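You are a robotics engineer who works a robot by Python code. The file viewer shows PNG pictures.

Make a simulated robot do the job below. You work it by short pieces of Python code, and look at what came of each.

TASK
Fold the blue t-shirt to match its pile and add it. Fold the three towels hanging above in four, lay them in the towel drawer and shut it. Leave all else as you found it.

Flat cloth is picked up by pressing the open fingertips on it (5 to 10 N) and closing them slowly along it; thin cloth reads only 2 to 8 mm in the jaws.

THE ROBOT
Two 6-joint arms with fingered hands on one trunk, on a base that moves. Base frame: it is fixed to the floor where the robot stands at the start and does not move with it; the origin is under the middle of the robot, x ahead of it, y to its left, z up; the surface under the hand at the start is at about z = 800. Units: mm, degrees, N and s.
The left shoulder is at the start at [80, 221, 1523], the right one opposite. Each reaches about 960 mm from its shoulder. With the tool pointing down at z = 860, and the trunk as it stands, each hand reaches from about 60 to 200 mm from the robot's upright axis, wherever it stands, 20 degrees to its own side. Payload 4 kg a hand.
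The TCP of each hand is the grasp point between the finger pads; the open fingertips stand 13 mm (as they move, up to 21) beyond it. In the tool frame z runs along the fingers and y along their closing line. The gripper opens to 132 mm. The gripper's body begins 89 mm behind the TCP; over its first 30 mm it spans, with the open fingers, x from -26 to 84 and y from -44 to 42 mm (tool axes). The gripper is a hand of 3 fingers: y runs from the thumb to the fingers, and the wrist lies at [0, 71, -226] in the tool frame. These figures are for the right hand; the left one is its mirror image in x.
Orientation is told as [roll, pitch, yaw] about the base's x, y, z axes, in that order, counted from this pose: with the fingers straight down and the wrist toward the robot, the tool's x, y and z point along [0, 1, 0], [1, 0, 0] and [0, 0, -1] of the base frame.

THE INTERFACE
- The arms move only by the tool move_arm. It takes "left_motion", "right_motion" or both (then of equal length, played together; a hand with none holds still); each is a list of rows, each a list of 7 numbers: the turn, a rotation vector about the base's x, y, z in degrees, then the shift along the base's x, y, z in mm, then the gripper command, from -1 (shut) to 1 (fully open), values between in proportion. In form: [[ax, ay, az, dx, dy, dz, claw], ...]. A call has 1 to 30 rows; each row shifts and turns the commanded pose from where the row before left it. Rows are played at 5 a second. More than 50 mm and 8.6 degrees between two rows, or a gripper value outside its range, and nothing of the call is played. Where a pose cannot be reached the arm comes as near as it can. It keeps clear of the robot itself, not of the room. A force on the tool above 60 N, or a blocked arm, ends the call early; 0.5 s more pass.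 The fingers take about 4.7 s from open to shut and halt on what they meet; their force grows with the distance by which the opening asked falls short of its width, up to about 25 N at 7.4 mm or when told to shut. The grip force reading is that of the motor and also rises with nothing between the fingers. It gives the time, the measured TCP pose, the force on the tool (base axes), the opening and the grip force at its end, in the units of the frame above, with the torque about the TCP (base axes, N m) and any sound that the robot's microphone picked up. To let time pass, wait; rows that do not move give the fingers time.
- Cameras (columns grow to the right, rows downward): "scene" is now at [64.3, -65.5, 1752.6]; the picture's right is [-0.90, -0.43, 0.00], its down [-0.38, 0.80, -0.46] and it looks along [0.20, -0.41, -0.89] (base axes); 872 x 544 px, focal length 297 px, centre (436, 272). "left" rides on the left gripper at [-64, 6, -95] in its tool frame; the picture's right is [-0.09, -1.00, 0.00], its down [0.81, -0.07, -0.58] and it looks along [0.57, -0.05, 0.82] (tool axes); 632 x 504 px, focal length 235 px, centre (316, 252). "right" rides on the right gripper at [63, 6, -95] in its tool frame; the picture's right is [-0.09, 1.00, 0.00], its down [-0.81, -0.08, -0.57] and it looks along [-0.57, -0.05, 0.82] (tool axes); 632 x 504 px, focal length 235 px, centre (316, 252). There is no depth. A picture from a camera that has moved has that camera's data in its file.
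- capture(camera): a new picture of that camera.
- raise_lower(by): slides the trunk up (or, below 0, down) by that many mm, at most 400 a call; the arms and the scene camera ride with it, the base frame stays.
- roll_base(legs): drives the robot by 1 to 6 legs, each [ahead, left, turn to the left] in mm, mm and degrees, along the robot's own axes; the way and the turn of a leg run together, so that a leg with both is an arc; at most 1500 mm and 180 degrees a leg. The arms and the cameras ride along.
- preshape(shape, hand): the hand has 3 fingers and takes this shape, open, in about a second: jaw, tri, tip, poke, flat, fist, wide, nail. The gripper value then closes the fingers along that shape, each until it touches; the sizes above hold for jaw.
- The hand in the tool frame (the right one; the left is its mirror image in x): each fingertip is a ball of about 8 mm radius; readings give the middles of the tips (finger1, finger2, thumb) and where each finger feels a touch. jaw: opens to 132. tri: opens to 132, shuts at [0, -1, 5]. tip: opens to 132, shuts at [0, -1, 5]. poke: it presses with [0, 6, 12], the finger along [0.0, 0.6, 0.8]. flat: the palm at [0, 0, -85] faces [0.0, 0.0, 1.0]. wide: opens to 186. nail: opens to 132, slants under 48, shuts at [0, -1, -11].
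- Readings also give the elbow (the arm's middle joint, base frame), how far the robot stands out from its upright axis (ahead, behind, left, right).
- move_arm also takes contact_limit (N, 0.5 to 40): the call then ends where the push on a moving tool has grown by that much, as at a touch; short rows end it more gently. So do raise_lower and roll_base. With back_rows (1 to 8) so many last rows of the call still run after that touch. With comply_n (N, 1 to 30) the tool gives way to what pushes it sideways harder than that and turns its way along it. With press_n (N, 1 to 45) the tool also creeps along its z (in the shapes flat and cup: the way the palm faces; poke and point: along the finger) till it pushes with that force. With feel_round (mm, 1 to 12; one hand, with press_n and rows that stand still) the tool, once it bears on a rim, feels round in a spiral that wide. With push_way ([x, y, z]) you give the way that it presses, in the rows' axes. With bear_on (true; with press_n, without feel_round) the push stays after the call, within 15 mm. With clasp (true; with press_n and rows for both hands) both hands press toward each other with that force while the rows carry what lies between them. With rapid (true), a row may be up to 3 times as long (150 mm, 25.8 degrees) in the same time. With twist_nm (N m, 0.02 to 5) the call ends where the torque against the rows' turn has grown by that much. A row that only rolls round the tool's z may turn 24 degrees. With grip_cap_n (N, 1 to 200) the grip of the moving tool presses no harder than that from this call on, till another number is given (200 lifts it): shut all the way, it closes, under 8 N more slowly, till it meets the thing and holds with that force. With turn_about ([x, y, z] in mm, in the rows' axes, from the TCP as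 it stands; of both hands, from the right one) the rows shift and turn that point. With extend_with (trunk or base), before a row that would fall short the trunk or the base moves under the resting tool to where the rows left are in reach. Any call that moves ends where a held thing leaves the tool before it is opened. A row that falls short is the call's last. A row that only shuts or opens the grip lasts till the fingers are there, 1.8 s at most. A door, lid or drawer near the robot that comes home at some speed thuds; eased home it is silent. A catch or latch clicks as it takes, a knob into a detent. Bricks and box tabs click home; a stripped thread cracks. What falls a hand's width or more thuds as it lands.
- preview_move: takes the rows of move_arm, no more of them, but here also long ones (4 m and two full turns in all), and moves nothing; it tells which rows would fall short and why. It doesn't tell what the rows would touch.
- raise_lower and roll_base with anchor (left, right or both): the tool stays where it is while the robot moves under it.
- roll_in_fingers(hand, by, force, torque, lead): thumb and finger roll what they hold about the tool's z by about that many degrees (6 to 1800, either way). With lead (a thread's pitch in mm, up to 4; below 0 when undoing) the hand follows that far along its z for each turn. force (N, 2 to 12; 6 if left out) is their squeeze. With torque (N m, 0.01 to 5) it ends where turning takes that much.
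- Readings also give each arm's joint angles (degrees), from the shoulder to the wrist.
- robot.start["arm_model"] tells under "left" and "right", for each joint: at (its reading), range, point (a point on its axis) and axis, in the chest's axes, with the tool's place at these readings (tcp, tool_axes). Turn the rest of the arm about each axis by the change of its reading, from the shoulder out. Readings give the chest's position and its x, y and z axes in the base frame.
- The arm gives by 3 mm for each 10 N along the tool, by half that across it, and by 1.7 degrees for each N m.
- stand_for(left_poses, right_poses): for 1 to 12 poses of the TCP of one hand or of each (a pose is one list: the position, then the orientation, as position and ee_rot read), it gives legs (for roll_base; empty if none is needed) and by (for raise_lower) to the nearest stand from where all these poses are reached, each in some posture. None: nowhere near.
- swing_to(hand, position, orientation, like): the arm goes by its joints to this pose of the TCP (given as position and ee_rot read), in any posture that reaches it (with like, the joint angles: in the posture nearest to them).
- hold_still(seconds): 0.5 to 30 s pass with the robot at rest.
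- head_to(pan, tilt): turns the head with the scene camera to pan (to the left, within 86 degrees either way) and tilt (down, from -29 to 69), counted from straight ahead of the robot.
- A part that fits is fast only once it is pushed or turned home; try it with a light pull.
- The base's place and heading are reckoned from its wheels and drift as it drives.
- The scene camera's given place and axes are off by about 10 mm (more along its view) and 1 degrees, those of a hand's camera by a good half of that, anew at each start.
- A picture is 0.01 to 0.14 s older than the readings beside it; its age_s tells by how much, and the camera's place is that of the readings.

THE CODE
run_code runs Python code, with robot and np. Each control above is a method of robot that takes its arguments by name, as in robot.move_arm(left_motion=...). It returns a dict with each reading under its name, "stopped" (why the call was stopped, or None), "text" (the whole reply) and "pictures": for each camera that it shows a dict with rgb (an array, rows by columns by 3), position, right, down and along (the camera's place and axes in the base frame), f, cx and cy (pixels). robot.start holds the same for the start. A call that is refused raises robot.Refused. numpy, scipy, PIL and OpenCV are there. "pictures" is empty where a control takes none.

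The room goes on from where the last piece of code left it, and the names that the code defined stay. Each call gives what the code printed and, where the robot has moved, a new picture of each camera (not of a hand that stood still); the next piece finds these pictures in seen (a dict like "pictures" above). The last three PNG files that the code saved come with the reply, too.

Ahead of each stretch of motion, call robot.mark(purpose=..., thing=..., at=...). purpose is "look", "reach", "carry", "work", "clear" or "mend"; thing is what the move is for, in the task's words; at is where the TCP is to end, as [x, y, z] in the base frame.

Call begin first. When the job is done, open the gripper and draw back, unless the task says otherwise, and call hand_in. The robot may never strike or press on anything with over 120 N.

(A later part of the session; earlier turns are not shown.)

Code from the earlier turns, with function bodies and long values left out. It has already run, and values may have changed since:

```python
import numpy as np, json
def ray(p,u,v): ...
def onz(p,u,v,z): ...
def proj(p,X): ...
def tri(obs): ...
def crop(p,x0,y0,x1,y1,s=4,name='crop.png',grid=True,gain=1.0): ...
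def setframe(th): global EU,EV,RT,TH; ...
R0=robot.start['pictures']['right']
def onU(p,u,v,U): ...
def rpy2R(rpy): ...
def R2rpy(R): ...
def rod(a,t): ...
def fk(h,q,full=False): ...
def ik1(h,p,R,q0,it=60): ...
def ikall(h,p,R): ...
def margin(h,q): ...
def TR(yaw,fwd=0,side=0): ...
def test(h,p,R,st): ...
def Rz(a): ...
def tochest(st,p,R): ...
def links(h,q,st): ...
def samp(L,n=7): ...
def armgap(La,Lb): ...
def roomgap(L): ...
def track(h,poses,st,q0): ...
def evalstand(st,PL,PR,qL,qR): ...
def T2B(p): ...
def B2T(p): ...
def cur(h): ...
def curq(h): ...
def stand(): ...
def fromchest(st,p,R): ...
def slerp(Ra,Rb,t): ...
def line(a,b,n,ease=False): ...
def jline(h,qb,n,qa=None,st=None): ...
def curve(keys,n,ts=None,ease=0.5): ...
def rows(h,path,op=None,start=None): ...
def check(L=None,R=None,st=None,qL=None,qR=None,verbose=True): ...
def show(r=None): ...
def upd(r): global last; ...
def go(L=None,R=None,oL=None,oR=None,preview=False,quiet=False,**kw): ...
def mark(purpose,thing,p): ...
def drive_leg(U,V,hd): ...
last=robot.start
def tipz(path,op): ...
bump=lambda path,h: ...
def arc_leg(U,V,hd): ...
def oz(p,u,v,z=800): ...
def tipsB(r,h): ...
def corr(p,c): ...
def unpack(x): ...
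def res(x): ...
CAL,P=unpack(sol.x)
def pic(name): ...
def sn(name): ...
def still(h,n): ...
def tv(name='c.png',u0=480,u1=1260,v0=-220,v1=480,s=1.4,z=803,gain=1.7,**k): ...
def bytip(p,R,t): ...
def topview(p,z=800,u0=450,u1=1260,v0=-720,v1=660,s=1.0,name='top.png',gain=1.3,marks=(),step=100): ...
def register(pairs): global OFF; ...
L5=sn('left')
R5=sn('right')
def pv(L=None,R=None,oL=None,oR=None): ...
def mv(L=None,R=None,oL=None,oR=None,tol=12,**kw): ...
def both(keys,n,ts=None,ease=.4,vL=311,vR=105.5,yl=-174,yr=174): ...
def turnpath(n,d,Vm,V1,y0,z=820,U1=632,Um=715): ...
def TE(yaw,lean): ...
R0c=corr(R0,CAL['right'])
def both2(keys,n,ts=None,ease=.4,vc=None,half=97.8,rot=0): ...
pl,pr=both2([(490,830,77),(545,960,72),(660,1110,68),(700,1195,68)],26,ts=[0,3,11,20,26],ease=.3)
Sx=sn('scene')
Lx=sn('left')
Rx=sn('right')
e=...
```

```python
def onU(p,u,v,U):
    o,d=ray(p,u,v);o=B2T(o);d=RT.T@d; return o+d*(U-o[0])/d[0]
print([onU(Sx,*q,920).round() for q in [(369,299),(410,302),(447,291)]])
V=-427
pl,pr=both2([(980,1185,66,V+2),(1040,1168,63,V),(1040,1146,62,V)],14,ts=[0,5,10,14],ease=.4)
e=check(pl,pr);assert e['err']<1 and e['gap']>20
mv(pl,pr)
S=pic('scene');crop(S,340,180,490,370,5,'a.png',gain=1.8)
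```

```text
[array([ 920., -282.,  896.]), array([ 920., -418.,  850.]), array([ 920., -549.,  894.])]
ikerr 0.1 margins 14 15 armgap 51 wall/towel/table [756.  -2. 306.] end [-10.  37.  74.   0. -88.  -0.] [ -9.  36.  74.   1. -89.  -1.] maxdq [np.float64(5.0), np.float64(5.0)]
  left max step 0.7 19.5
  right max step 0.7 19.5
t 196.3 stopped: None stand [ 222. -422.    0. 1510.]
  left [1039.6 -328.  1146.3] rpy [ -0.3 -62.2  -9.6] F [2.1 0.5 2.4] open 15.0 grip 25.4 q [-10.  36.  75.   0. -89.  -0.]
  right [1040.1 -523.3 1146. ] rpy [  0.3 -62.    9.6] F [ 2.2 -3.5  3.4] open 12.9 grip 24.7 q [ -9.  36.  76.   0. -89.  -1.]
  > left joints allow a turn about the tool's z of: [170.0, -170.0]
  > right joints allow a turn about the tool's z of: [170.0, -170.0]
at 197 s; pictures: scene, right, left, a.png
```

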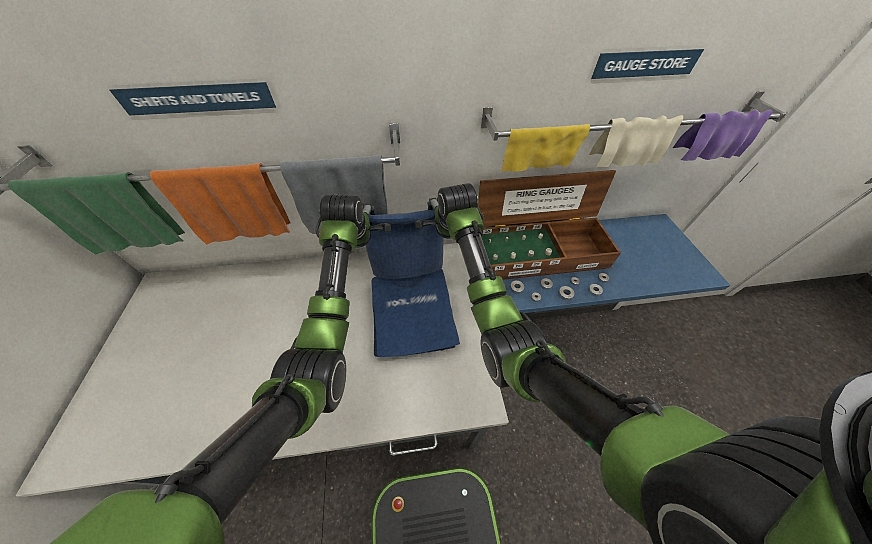

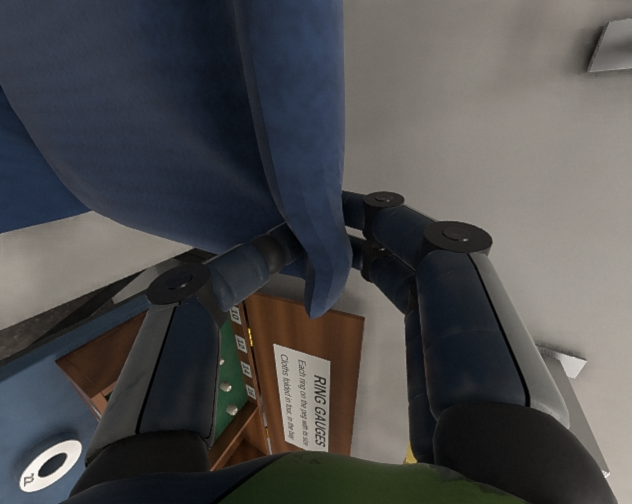

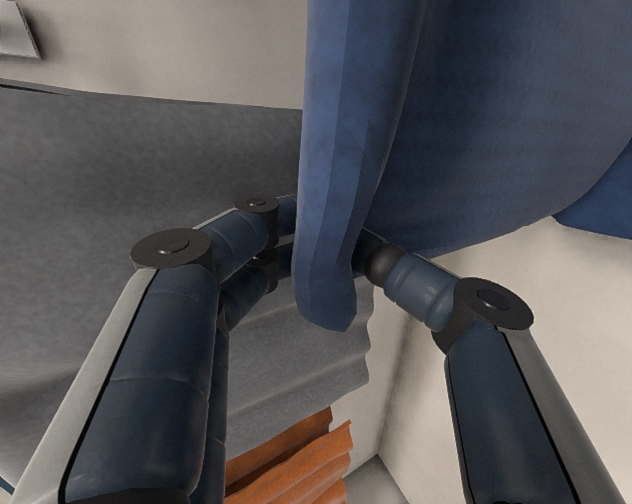

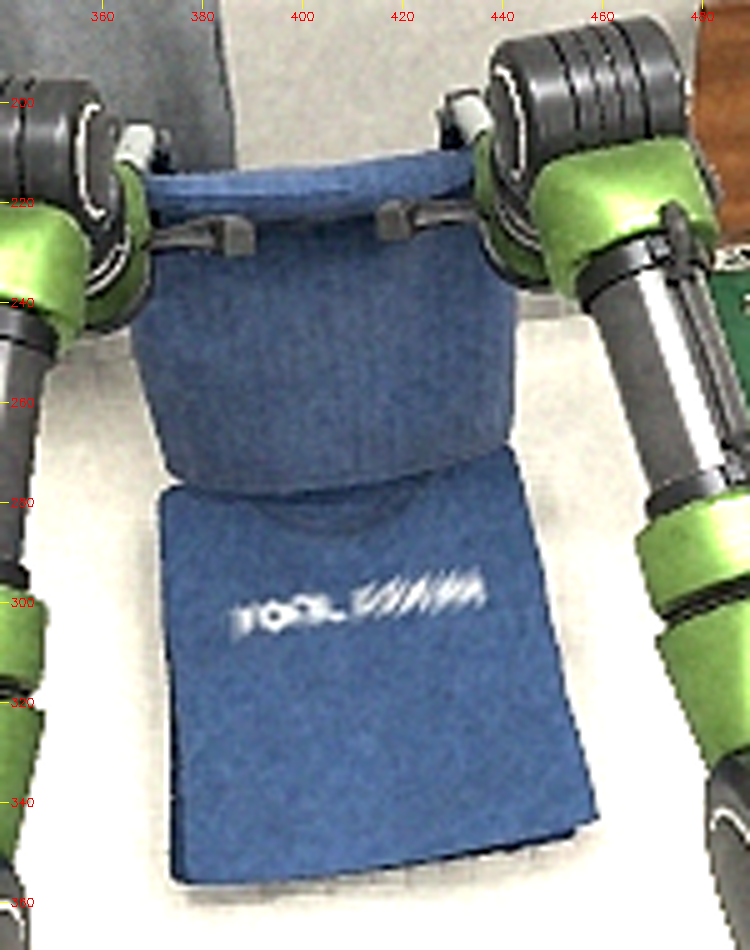

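```python
pl,pr=both2([(1012,1127,62,-426),(900,1021,61,-427),(812,932,60,-428),(772,878,58,-428)],28,ts=[0,4,14,22,28],ease=.25)
e=check(pl,pr);assert e['err']<1 and e['gap']>20
mv(pl,pr)
S=pic('scene');crop(S,340,240,490,390,6,'a.png',gain=1.8)
topview(S,z=855,u0=660,u1=1160,v0=-660,v1=-200,s=1.8,name='c.png',gain=1.7,step=50)
```

```text
ikerr 0.2 margins 26 26 armgap 50 wall/towel/table [755.   3. 102.] end [-18.  -5.  89.  -3. -66.   9.] [-15.  -6.  90.  -2. -66.   6.] maxdq [np.float64(2.0), np.float64(2.0)]
  left max step 0.3 19.0
  right max step 0.3 19.0
t 202.8 stopped: None stand [ 218. -422.    0. 1510.]
  left [ 771.4 -330.7  878.3] rpy [  0.3 -57.9 -10.3] F [1.7 1.4 2.8] open 14.7 grip 25.3 q [-18.  -5.  89.  -3. -66.   8.]
  right [ 770.7 -526.5  878.7] rpy [ -0.2 -58.1  10.4] F [ 2.2 -2.9  3.8] open 12.6 grip 24.6 q [-15.  -6.  90.  -2. -66.   6.]
  > left joints allow a turn about the tool's z of: [180.0, -160.0]
  > right joints allow a turn about the tool's z of: [160.0, -170.0]
at 204 s; pictures: scene, right, left, a.png, c.png
```

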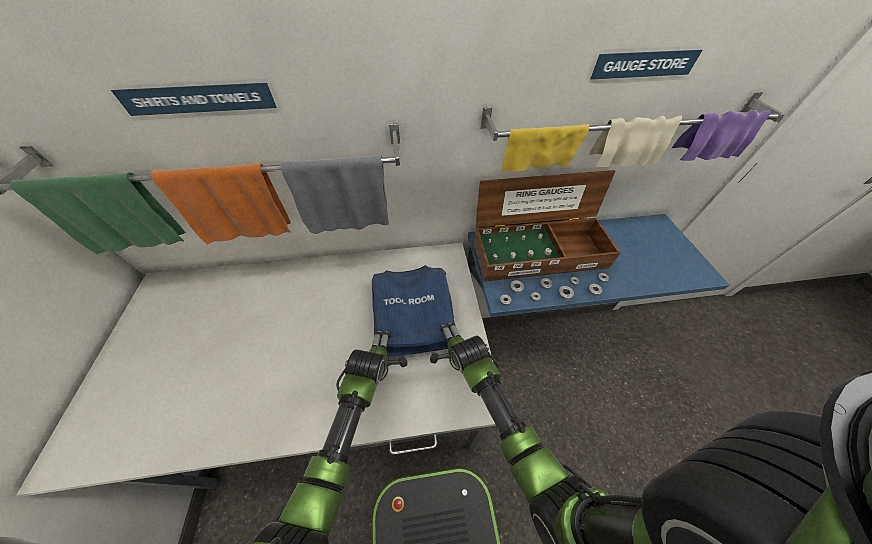

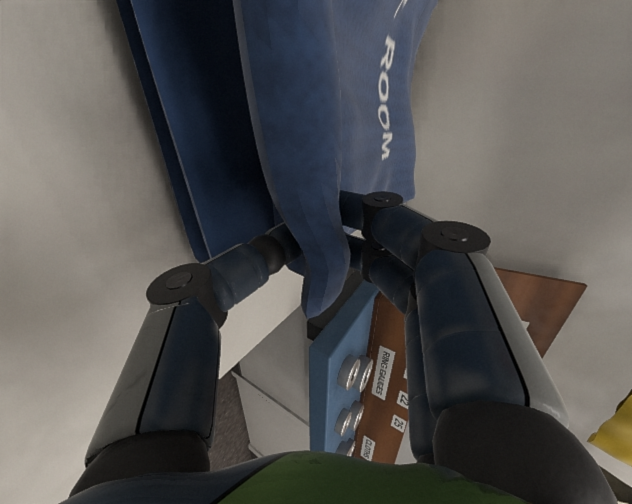

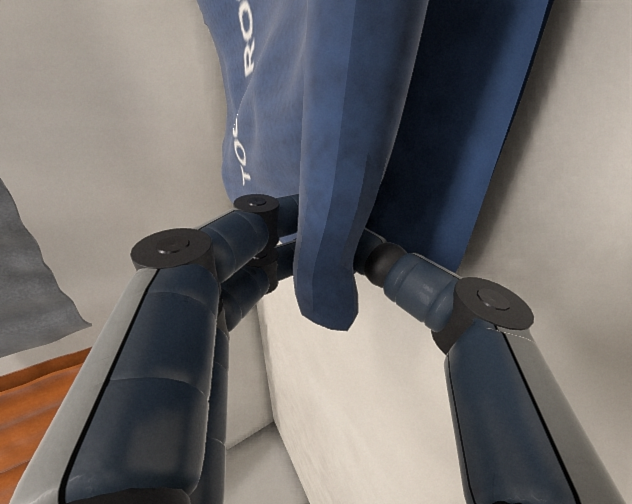

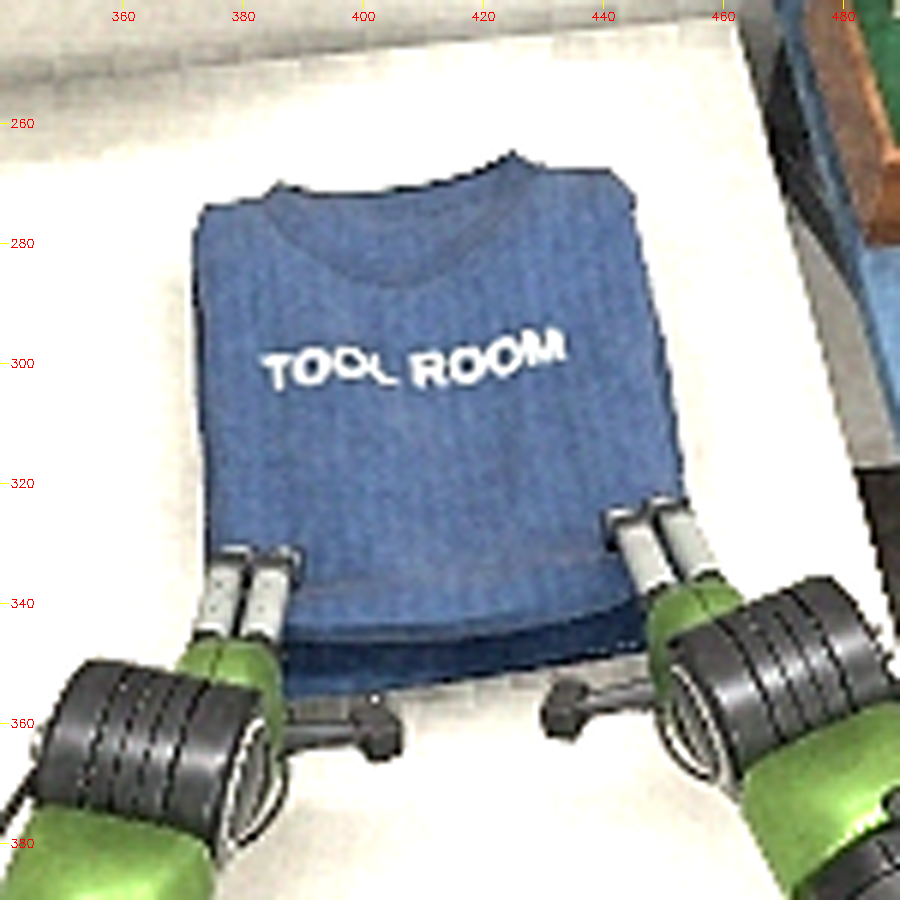

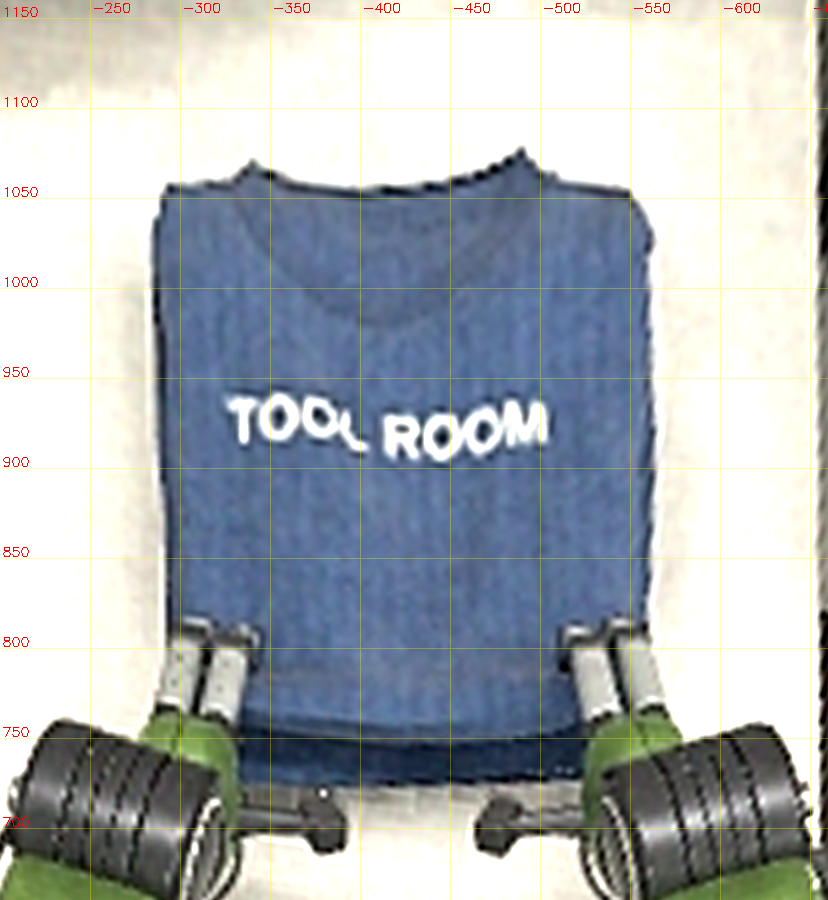

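```python
pl,pr=both2([(761,866,58,-428),(762,872,58,-428),(764,877,58,-428),(735,874,60,-428),(680,895,64,-428)],19,ts=[0,3,6,9,14,19],ease=0)
o=[0,0,0,18,23,28,32,36,38]+[38]*10
e=check(pl,pr);assert e['err']<1 and e['gap']>20
mark('clear','blue t-shirt',pl[-1][0])
mv(pl,pr,oL=o,oR=o)
S=pic('scene');crop(S,340,240,490,390,6,'a.png',gain=1.8)
topview(S,z=855,u0=660,u1=1160,v0=-660,v1=-200,s=1.8,name='c.png',gain=1.7,step=50)
```

```text
ikerr 0.2 margins 45 44 armgap 50 wall/towel/table [716. 327.  90.] end [-25. -20. 102.  -7. -59.  18.] [-22. -21. 103.  -6. -58.  14.] maxdq [np.float64(2.0), np.float64(2.0)]
  left max step 0.8 14.7
  right max step 0.8 14.7
t 209.3 stopped: None stand [ 218. -422.    0. 1510.]
  left [ 679.9 -330.1  895.4] rpy [  0.3 -64.  -10.1] F [1.7 0.9 2.6] open 36.3 grip 0.1 q [-25. -21. 102.  -7. -59.  18.]
  right [ 680.2 -525.6  894.8] rpy [ -0.4 -63.7  10.5] F [ 2.3 -4.2  3.7] open 37.8 grip 0.1 q [-22. -21. 103.  -6. -58.  14.]
  > left joints allow a turn about the tool's z of: [180.0, -150.0]
  > right joints allow a turn about the tool's z of: [150.0, -180.0]
at 209 s; pictures: scene, right, left, a.png, c.png
```

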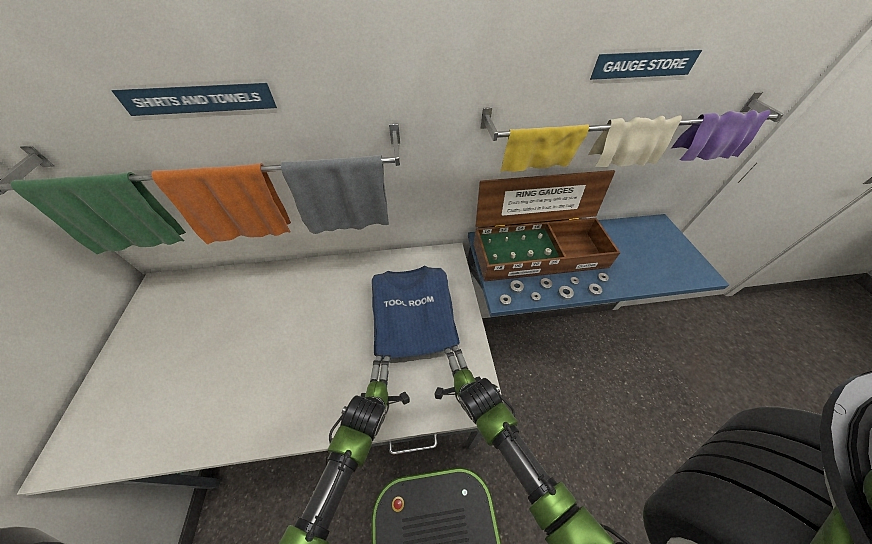

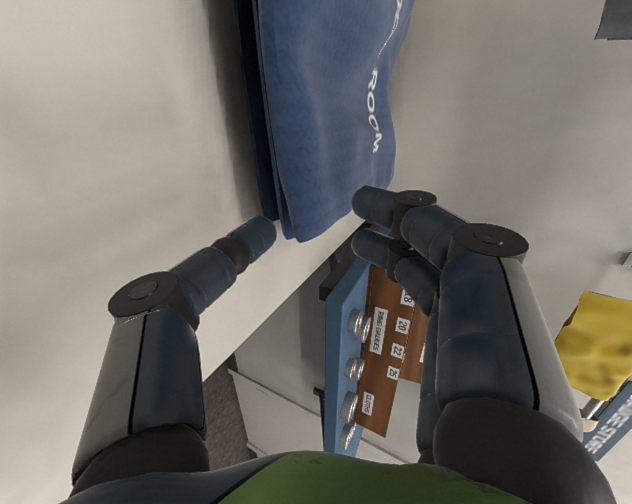

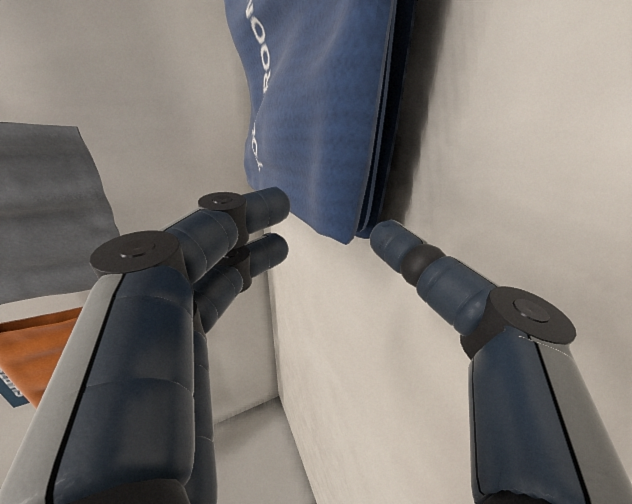

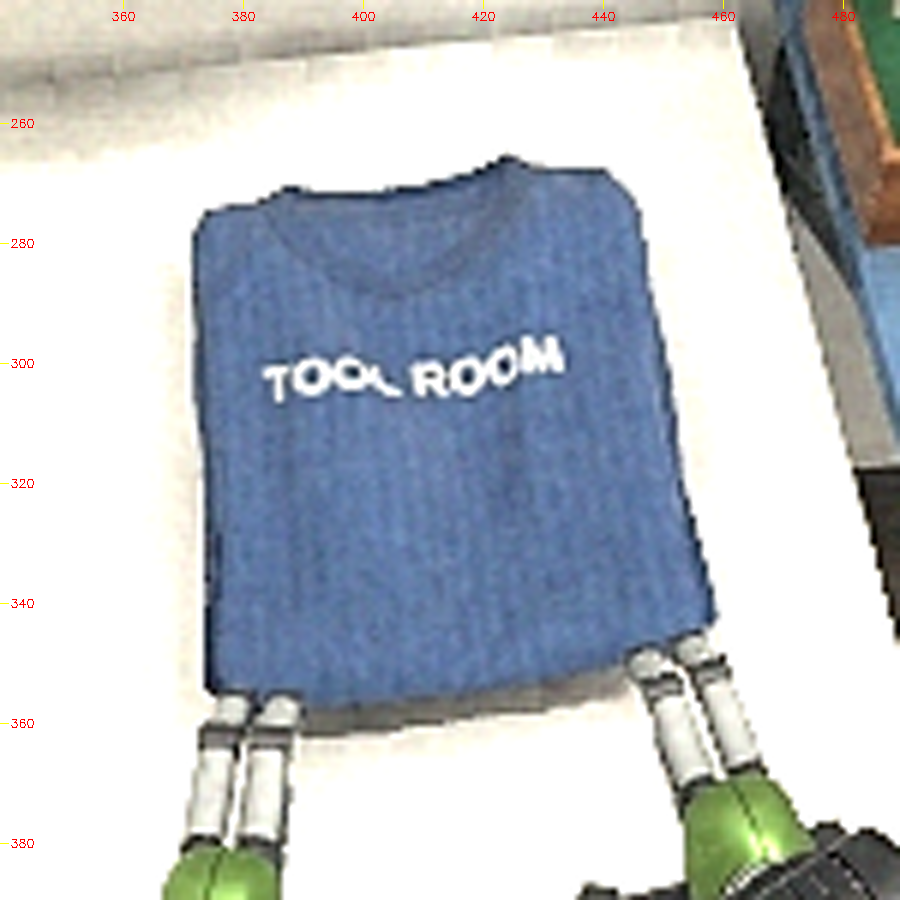

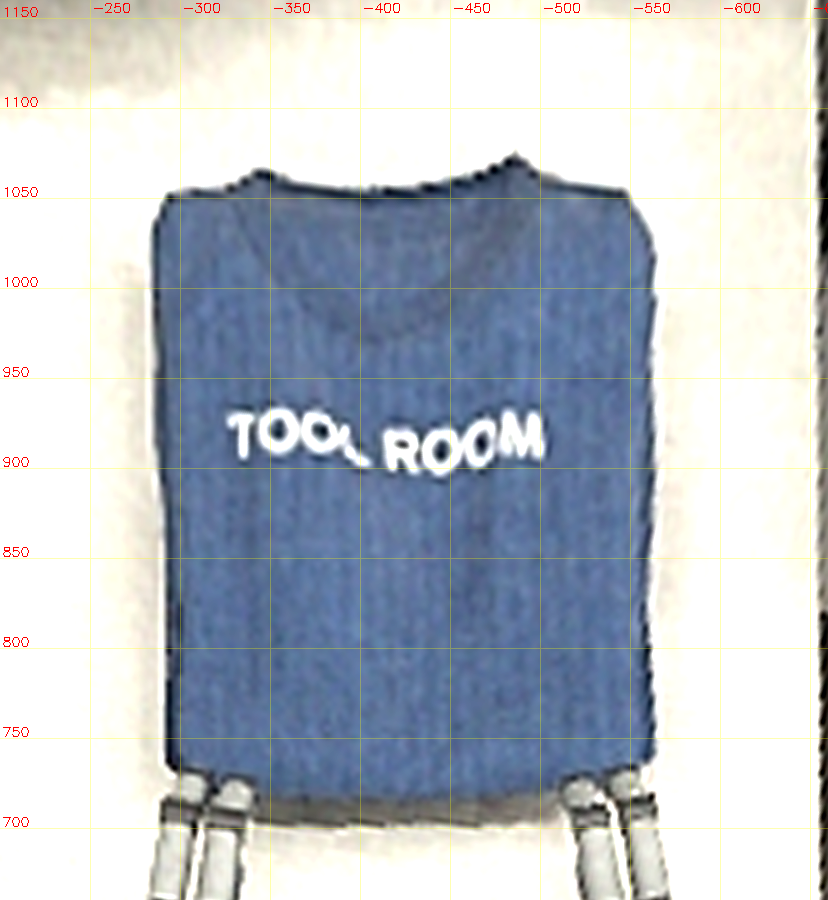

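```python
S8=sn('scene');L8=sn('left');R8=sn('right')
crop(S8,0,135,420,265,3,'a.png',gain=1.7)
crop(S8,370,420,500,470,8,'b.png',gain=1.9)
for n,o in dict(T=[(L8,257,165),(S8,386,303)],M=[(R8,376,147),(S8,431,298)],R=[(L8,268,80),(S8,411,302)],cL=[(L8,349,243),(S8,375,354)],cR=[(R8,299,241),(S8,459,343)]).items():
    X,e=tri(o);print(n,B2T(X).round(),np.round(e,1))
crop(Lx,60,0,330,170,4,'c.png',gain=1.4)
```

```text
T [ 912. -336.  871.] [0.3 0.3]
M [ 917. -493.  863.] [0.6 0.6]
R [ 918. -424.  850.] [3.2 3.2]
cL [ 745. -292.  838.] [0.6 0.6]
cR [ 744. -563.  847.] [0. 0.]
at 209 s; pictures: a.png, b.png, c.png
```

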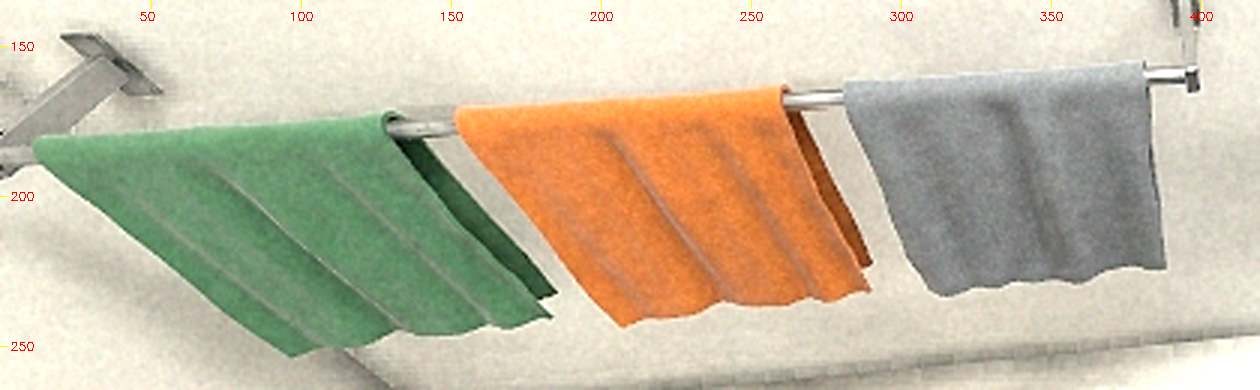

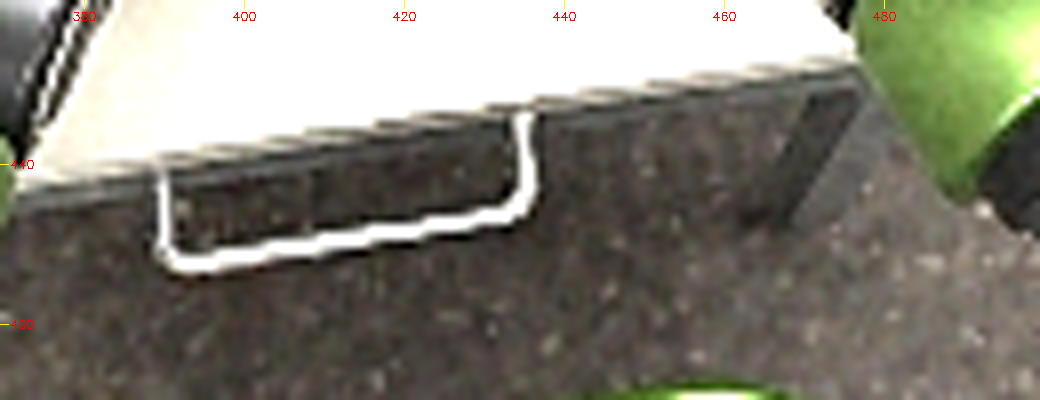

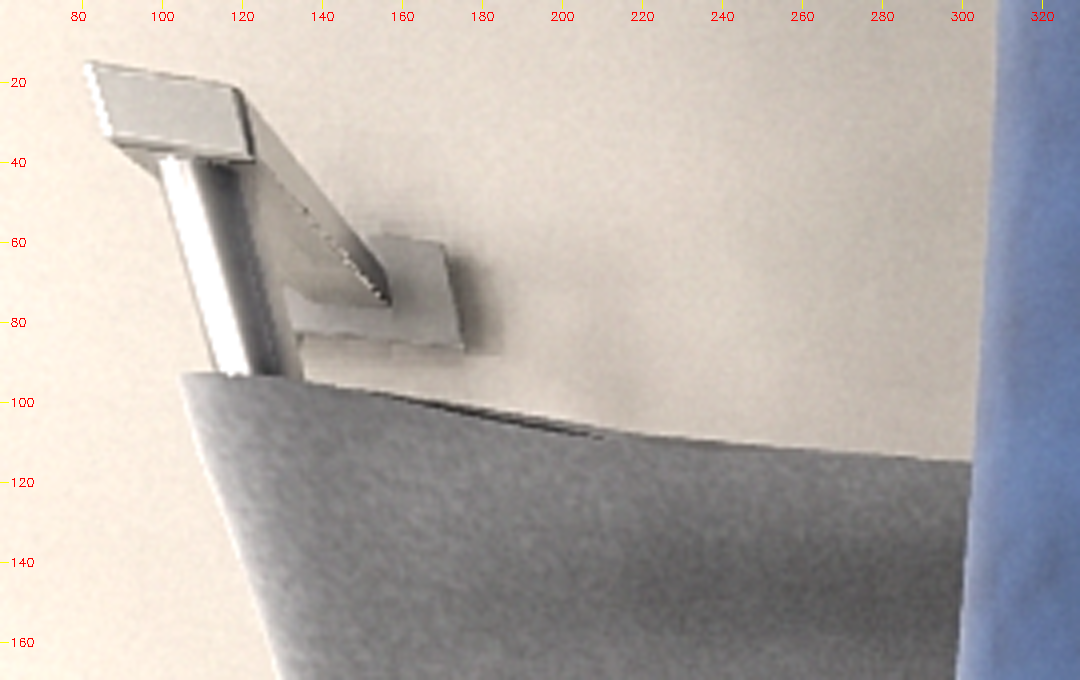

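```python
RAIL=np.array([1086,0,1301.])
for U0 in (250,275,300,330):
  for ln in (30,36,42):
    st=(U0,-258,0,1580);zt=TR(0,ln)[:,2]
    out=[]
    for back in (0,35,85):
        q,e=ik1('left',*tochest(st,RAIL+[0,-156,0]-back*zt,TR(0,ln)),[-10,60,40,0,-100,0]);out.append((round(e),q[2].round(),q[4].round()))
    print(U0,ln,out)
print(last['trunk travel left (down, up)'])
```

```text
250 30 [(0, np.float64(20.0), np.float64(-106.0)), (21, np.float64(39.0), np.float64(-115.0)), (86, np.float64(54.0), np.float64(-115.0))]
250 36 [(0, np.float64(42.0), np.float64(-111.0)), (26, np.float64(54.0), np.float64(-115.0)), (85, np.float64(66.0), np.float64(-115.0))]
250 42 [(0, np.float64(53.0), np.float64(-111.0)), (16, np.float64(64.0), np.float64(-115.0)), (71, np.float64(76.0), np.float64(-115.0))]
275 30 [(18, np.float64(43.0), np.float64(-115.0)), (63, np.float64(53.0), np.float64(-115.0)), (123, np.float64(65.0), np.float64(-115.0))]
275 36 [(15, np.float64(55.0), np.float64(-115.0)), (56, np.float64(64.0), np.float64(-115.0)), (115, np.float64(76.0), np.float64(-115.0))]
275 42 [(3, np.float64(63.0), np.float64(-115.0)), (41, np.float64(72.0), np.float64(-115.0)), (96, np.float64(84.0), np.float64(-115.0))]
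300 30 [(55, np.float64(56.0), np.float64(-115.0)), (97, np.float64(65.0), np.float64(-115.0)), (158, np.float64(76.0), np.float64(-115.0))]
300 36 [(44, np.float64(65.0), np.float64(-115.0)), (84, np.float64(73.0), np.float64(-115.0)), (144, np.float64(84.0), np.float64(-115.0))]
300 42 [(26, np.float64(72.0), np.float64(-115.0)), (64, np.float64(80.0), np.float64(-115.0)), (121, np.float64(91.0), np.float64(-115.0))]
330 30 [(92, np.float64(68.0), np.float64(-115.0)), (134, np.float64(76.0), np.float64(-115.0)), (199, np.float64(87.0), np.float64(-115.0))]
330 36 [(75, np.float64(75.0), np.float64(-115.0)), (115, np.float64(83.0), np.float64(-115.0)), (179, np.float64(94.0), np.float64(-115.0))]
330 42 [(52, np.float64(81.0), np.float64(-115.0)), (91, np.float64(89.0), np.float64(-115.0)), (151, np.float64(100.0), np.float64(-115.0))]
[-762.0, 78.0]
at 209 s; pictures: none, as the robot has not moved
```

```python
for U0 in (205,218,230):
  for ln in (36,40):
    st=(U0,-258,0,1584);zt=TR(0,ln)[:,2];out=[]
    for back in (0,30):
        q,e=ik1('left',*tochest(st,RAIL+[0,-156,0]-back*zt,TR(0,ln)),[-10,60,40,0,-100,0]);out.append((round(e),int(q[2]),int(q[4])))
    print(U0,ln,out)
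st=stand()
def pair(keys,n,ts=None,ease=.4,half=102,toe=0):
    kl=[cur('left')];kr=[cur('right')]
    for k in keys:
        u,v,z,ln=k[:4];ro=k[4] if len(k)>4 else 0
        off=Rz(ro)@np.array([0,half,0]);c=np.array([u,v,z],float)
        kl.append((c+off,TE(ro-toe,ln)));kr.append((c-off,TE(ro+toe,ln)))
    return curve(kl,n,ts=ts,ease=ease),curve(kr,n,ts=ts,ease=ease)
pl,pr=pair([(740,st[1]-2,1010,64),(900,st[1],1215,60),(1000,st[1],1292,56)],24,ts=[0,7,17,24])
e=check(pl,pr);assert e['err']<1 and e['gap']>20
mark('reach','grey towel',RAIL+[0,-258,0])
mv(pl,pr,oL=np.linspace(38,62,24),oR=np.linspace(38,62,24))
upd(robot.raise_lower(by=1583-stand()[3]))
upd(robot.roll_base(legs=[arc_leg(216,-260,0)]));show()
```

```text
205 36 [(24, 2, -89), (1, 12, -97)]
205 40 [(5, 17, -93), (0, 35, -105)]
218 36 [(7, 4, -91), (0, 32, -108)]
218 40 [(0, 28, -99), (0, 44, -109)]
230 36 [(0, 25, -102), (0, 41, -112)]
230 40 [(0, 38, -104), (0, 50, -112)]
ikerr 13.4 margins 0 0 armgap 26 wall/towel/table [716.  32. 118.] end [ -12.   45.   87.   -4. -115.   10.] [ -12.   45.   88.   -4. -115.   10.] maxdq [np.float64(5.0), np.float64(5.0)]
  left max step 1.5 34.2
  right max step 1.6 34.2
Traceback (most recent call last):
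  File "code68", line 17, in <module>
    e=check(pl,pr);assert e['err']<1 and e['gap']>20
                          ^^^^^^^^^^^^^^^^^^^^^^^^^^
AssertionError
at 209 s; pictures: none, as the robot has not moved
```

```python
pl,pr=pair([(740,st[1]-2,1010,66),(900,st[1],1200,68),(1005,st[1],1270,62)],24,ts=[0,7,17,24],half=103,toe=2)
e=check(pl,pr);assert e['err']<1 and e['gap']>20
mark('reach','grey towel',RAIL+[0,-258,0])
mv(pl,pr,oL=np.linspace(38,62,24),oR=np.linspace(38,62,24))
upd(robot.raise_lower(by=1583-stand()[3]))
upd(robot.roll_base(legs=[arc_leg(220,-260,0)]));show()
```

```text
ikerr 0.2 margins 7 7 armgap 36 wall/towel/table [716.  33. 118.] end [ -12.   40.   90.   -4. -108.    8.] [ -11.   40.   90.   -4. -108.    8.] maxdq [np.float64(4.0), np.float64(4.0)]
  left max step 1.2 32.5
  right max step 1.3 32.5
t 214.5 stopped: None stand [ 222. -422.    0. 1510.]
  left [1006.3 -318.8 1269.2] rpy [ -0.2 -61.8  -1.9] F [0.6 1.  2.1] open 61.5 grip 0.1 q [ -12.   40.   91.   -4. -109.    8.]
  right [1006.3 -525.2 1270. ] rpy [  0.1 -62.2   1.9] F [ 1.8 -3.8  4.1] open 61.5 grip 0.0 q [ -12.   39.   92.   -4. -109.    8.]
  > left joints allow a turn about the tool's z of: [180.0, -160.0]
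  > right joints allow a turn about the tool's z of: [160.0, -180.0]
t 218.4 stopped: None stand [ 226. -262.    0. 1583.]
  left [1009.5 -159.1 1342.8] rpy [ -0.2 -61.8  -2. ] F [1.2 1.1 1.8] open 61.5 grip 0.0 q [ -12.   40.   92.   -4. -109.    8.]
  right [1009.5 -365.8 1342.9] rpy [  0.2 -62.2   1.8] F [ 2.  -4.3  3.7] open 61.5 grip 0.1 q [ -12.   39.   92.   -4. -109.    8.]
at 218 s; pictures: scene, right, left
```

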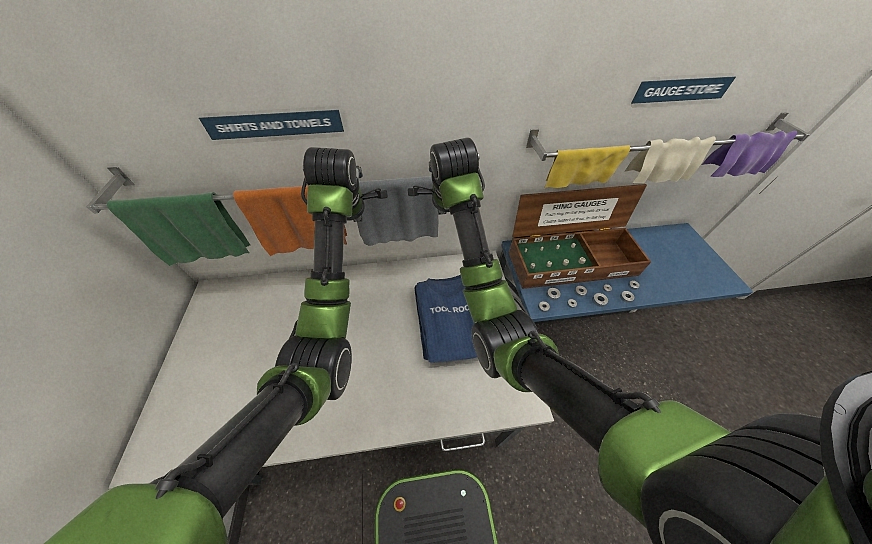

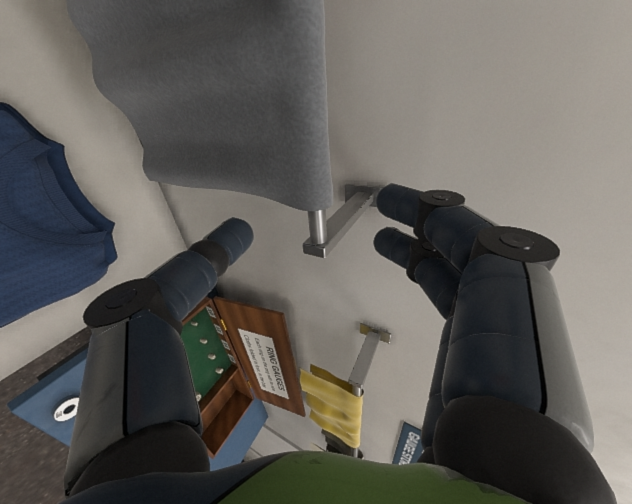

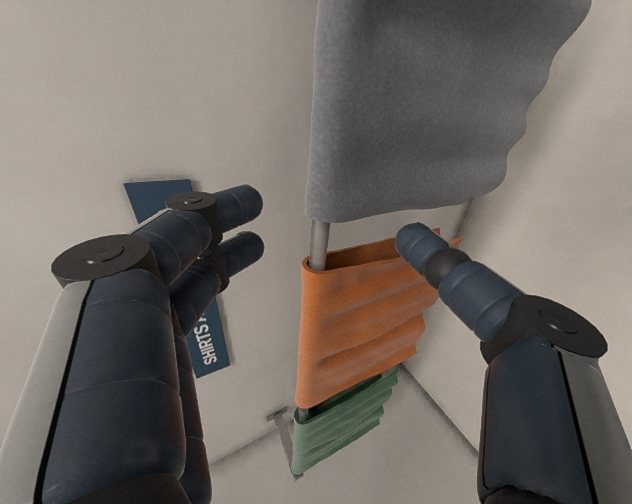

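```python
S9=sn('scene');L9=sn('left');R9=sn('right')
crop(L9,280,190,370,290,8,'a.png',gain=1.6);crop(R9,280,180,370,280,8,'b.png',gain=1.6);crop(S9,195,175,255,215,14,'c.png',gain=1.6)
def rayT(p,u,v):
    o,d=ray(p,u,v);return B2T(o),RT.T@d
def railfit(obs):
    A=[];b=[]
    for p,u,v,w in obs:
        o,d=rayT(p,u,v);n=np.array([-d[2],d[0]]);n/=np.linalg.norm(n);A.append(n*w);b.append(n@o[[0,2]]*w)
    x=np.linalg.lstsq(np.array(A),np.array(b),rcond=None)[0];return x,(np.array(A)@x-b)/np.array([o[3] for o in obs])
print(railfit([(L9,319,240,1),(R9,318,225,1),(Lx,115.5,66,.7),(Rx,527,35,.7),(S9,223,197,.3)]))
print('edges',onU(L9,322,221,1078),onU(R9,316,209,1078),'orange',onU(L9,318,268,1078),onU(L9,305,406,1078))
for p,a,b in ((L9,(310.5,240),(328.5,240)),(R9,(309,225),(326.5,225))): print('dia',np.linalg.norm(onU(p,*a,1086)-onU(p,*b,1086))*np.cos(np.radians(28)))
```

```text
(array([1085.9, 1301.5]), array([ 0.5, -0.5,  1.1, -1.1,  0.2]))
edges [1078.  -130.5 1304.8] [1078.  -385.2 1305.8] orange [1078.   -83.3 1303.7] [1078.   184.1 1300. ]
dia 16.726157412140612
dia 16.045671245773107
at 218 s; pictures: a.png, b.png, c.png
```

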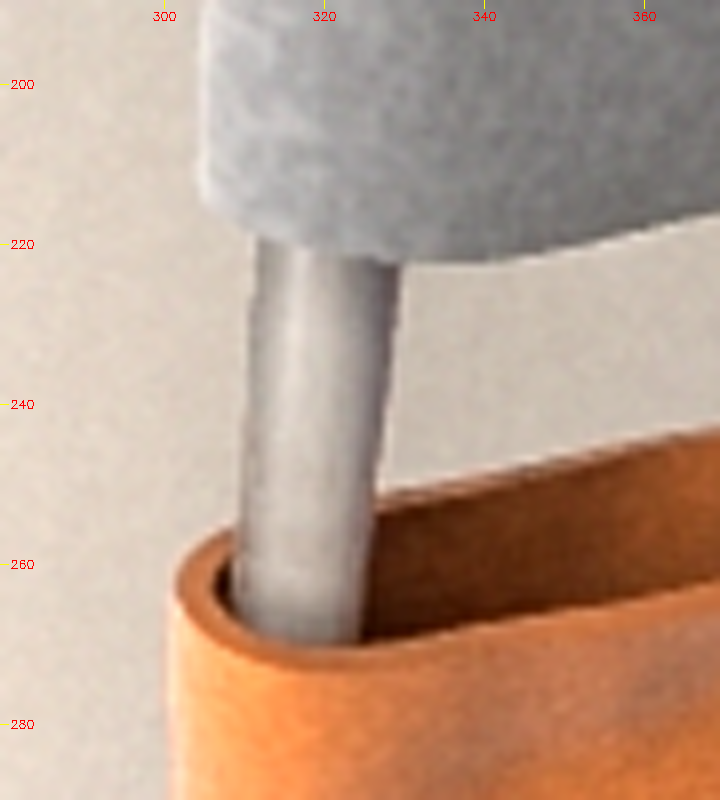

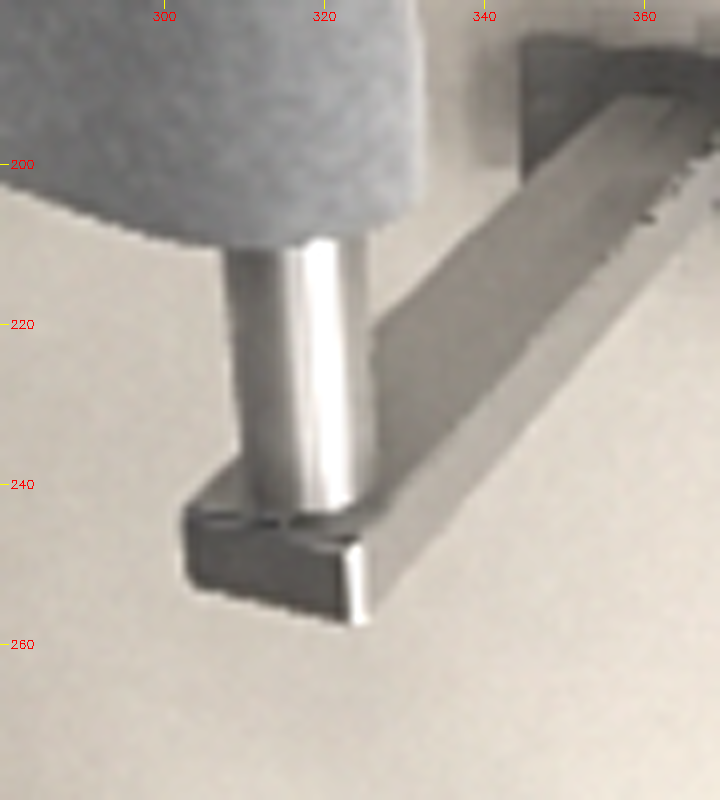

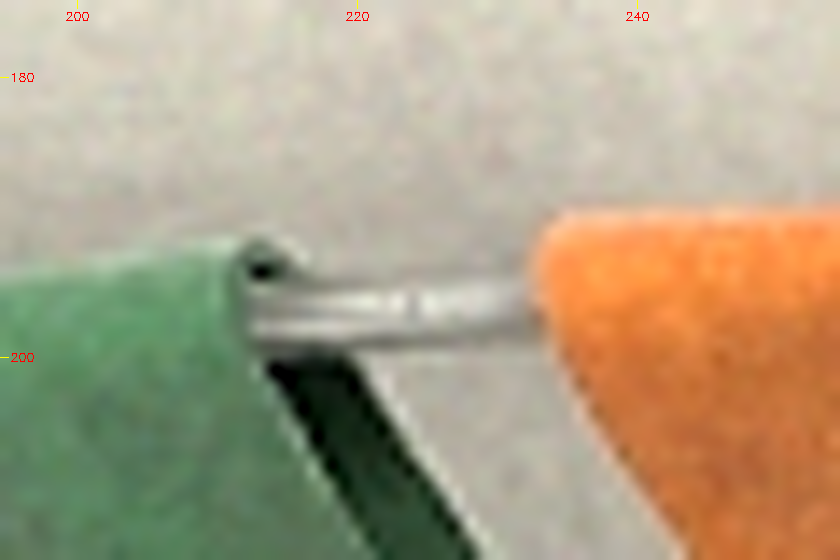

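```python
RAIL=np.array([1086,0,1301.5]);VC=-258.5
def railkey(back,ln,vc,rail=None):
    p=(RAIL if rail is None else rail)-back*TR(0,ln)[:,2];return (p[0],vc,p[2],ln)
pl,pr=pair([railkey(45,50,VC),railkey(20,43,VC),railkey(0,40,VC)],12,half=101)
e=check(pl,pr);assert e['err']<1
mv(pl,pr,oL=np.linspace(61,52,12),oR=np.linspace(61,52,12))
crop(pic('left'),200,130,460,330,3,'a.png',gain=1.7)
mark('work','grey towel',RAIL+[0,VC,0])
go(still('left',7),still('right',7),oL=list(np.linspace(44,0,7)),oR=list(np.linspace(44,0,7)),grip_cap_n=10)
print(last['left_fingertips'],last['right_fingertips'])
```

```text
ikerr 0.1 margins 4 4 armgap 26 wall/towel/table [595. -32. 462.] end [ -10.   68.   35.   -0. -103.   10.] [ -10.   68.   36.    0. -104.   10.] maxdq [np.float64(7.0), np.float64(7.0)]
  left max step 2.3 8.8
  right max step 2.3 8.9
t 222.1 stopped: None stand [ 227. -261.    0. 1583.]
  left [1086.2 -156.7 1301.5] rpy [  0.2 -40.1  -0. ] F [1.9 0.6 1.6] open 51.9 grip 0.0 q [ -10.   66.   39.   -0. -105.   10.]
  right [1085.9 -358.5 1302.1] rpy [ -0.2 -40.1   0.2] F [ 1.7 -2.8  2.2] open 51.3 grip 0.1 q [ -10.   66.   39.   -0. -105.   10.]
  > left joints allow a turn about the tool's z of: [180.0, -160.0]
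  > right joints allow a turn about the tool's z of: [160.0, -180.0]
t 224.9 stopped: None stand [ 227. -261.    0. 1583.]
  left [1086.2 -156.7 1301.2] rpy [  0.2 -40.1  -0.1] F [1.5 0.4 1.5] open 23.4 grip 9.8 q [ -10.   66.   39.   -0. -105.   10.]
  right [1086.1 -358.6 1301.6] rpy [ -0.3 -40.1   0.2] F [ 2.1 -2.9  2.4] open 21.3 grip 10.1 q [ -10.   66.   39.   -0. -105.   10.]
  > left_mean force: [1.88, -0.2, 1.73]
  > right_mean force: [0.53, -3.22, 2.33]
  > left joints allow a turn about the tool's z of: [180.0, -160.0]
  > right joints allow a turn about the tool's z of: [160.0, -180.0]
[[-11.8, 19.1, 4.5], [11.9, 19.6, 5.1], [-0.6, -18.1, 2.6]] [[12.0, 17.9, 5.0], [-11.9, 19.0, 5.1], [0.5, -17.0, 4.1]]
at 225 s; pictures: scene, right, left, a.png
```

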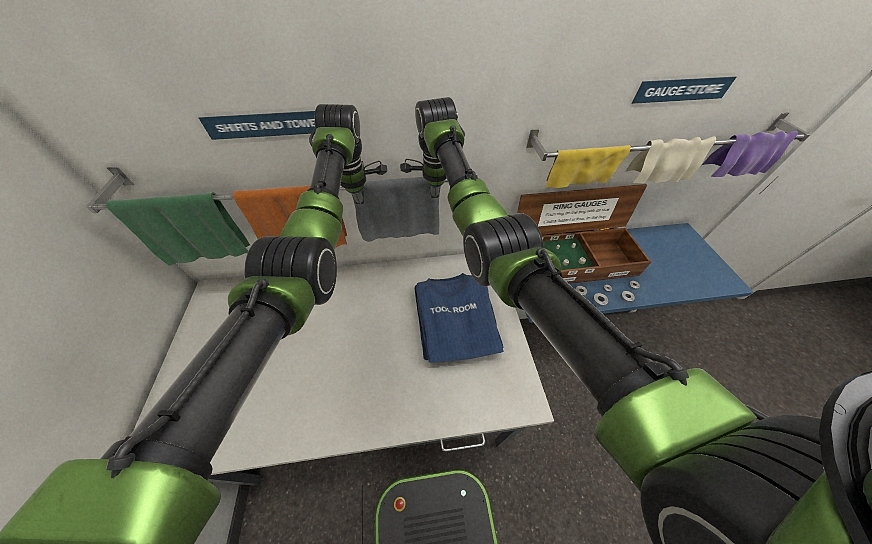

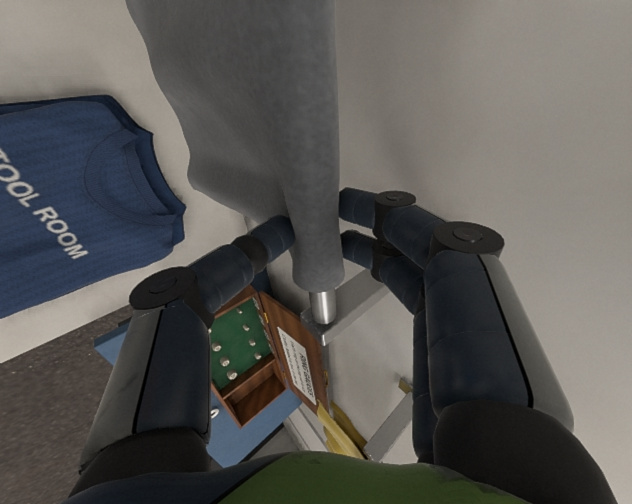

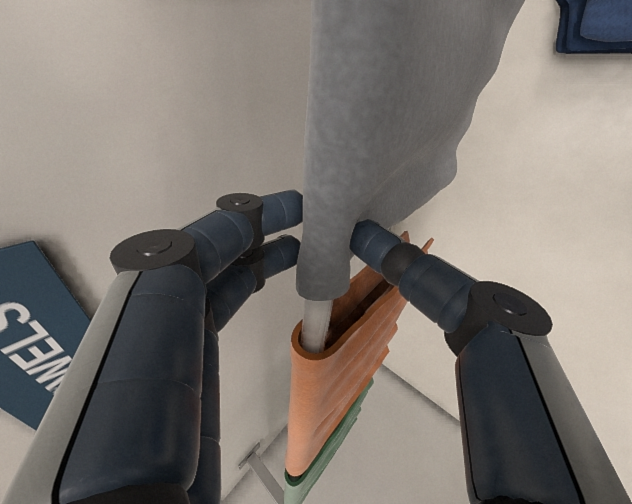

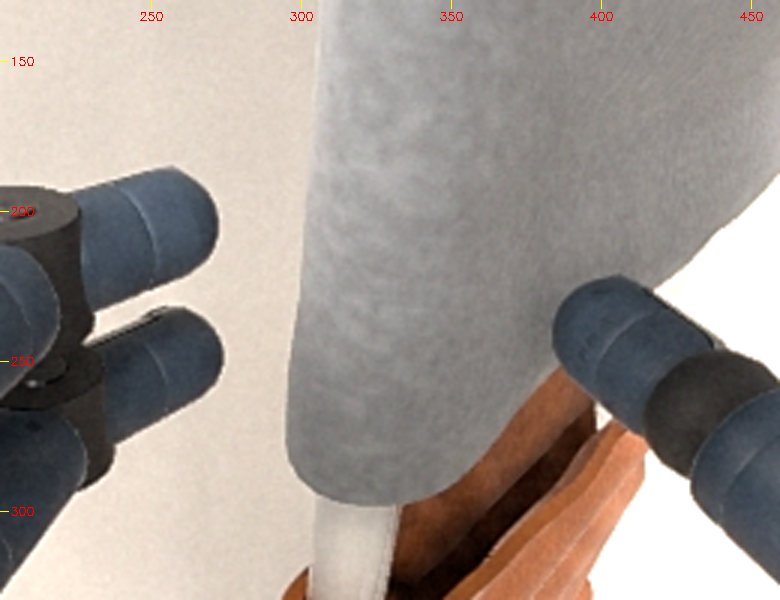

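```python
pl,pr=pair([railkey(10,40.5,VC),railkey(27,42,VC)],26,ts=[0,7,26],ease=0,half=101)
e=check(pl,pr);assert e['err']<1
go(pl,pr,oL=0,oR=0)
print(last['left_fingertips'],last['right_fingertips'])
crop(pic('left'),220,150,440,350,4,'a.png',gain=1.7);crop(pic('right'),200,150,420,350,4,'b.png',gain=1.7)
```

```text
ikerr 0.1 margins 4 4 armgap 26 wall/towel/table [594. -32. 556.] end [ -10.   61.   52.   -0. -111.   10.] [ -10.   61.   52.   -0. -111.   10.] maxdq [np.float64(1.0), np.float64(1.0)]
  left max step 0.1 1.6
  right max step 0.1 1.6
t 231.1 stopped: None stand [ 227. -261.    0. 1583.]
  left [1067.4 -157.8 1321.5] rpy [ -0.2 -41.9   0.2] F [2.4 0.8 1.2] open 10.5 grip 9.5 q [ -10.   61.   54.   -0. -112.   10.]
  right [1067.7 -360.1 1321.9] rpy [ -0.  -41.8  -0. ] F [ 2.  -3.2  2.3] open 6.6 grip 10.0 q [ -10.   61.   53.   -0. -112.   10.]
  > left joints allow a turn about the tool's z of: [180.0, -160.0]
  > right joints allow a turn about the tool's z of: [160.0, -180.0]
[[-12.0, 11.2, 4.3], [12.4, 9.8, 3.9], [-0.8, -7.9, 1.8]] [[12.9, 9.4, 5.0], [-12.3, 10.1, 5.5], [0.3, -8.6, 1.8]]
at 231 s; pictures: scene, right, left, a.png, b.png
```

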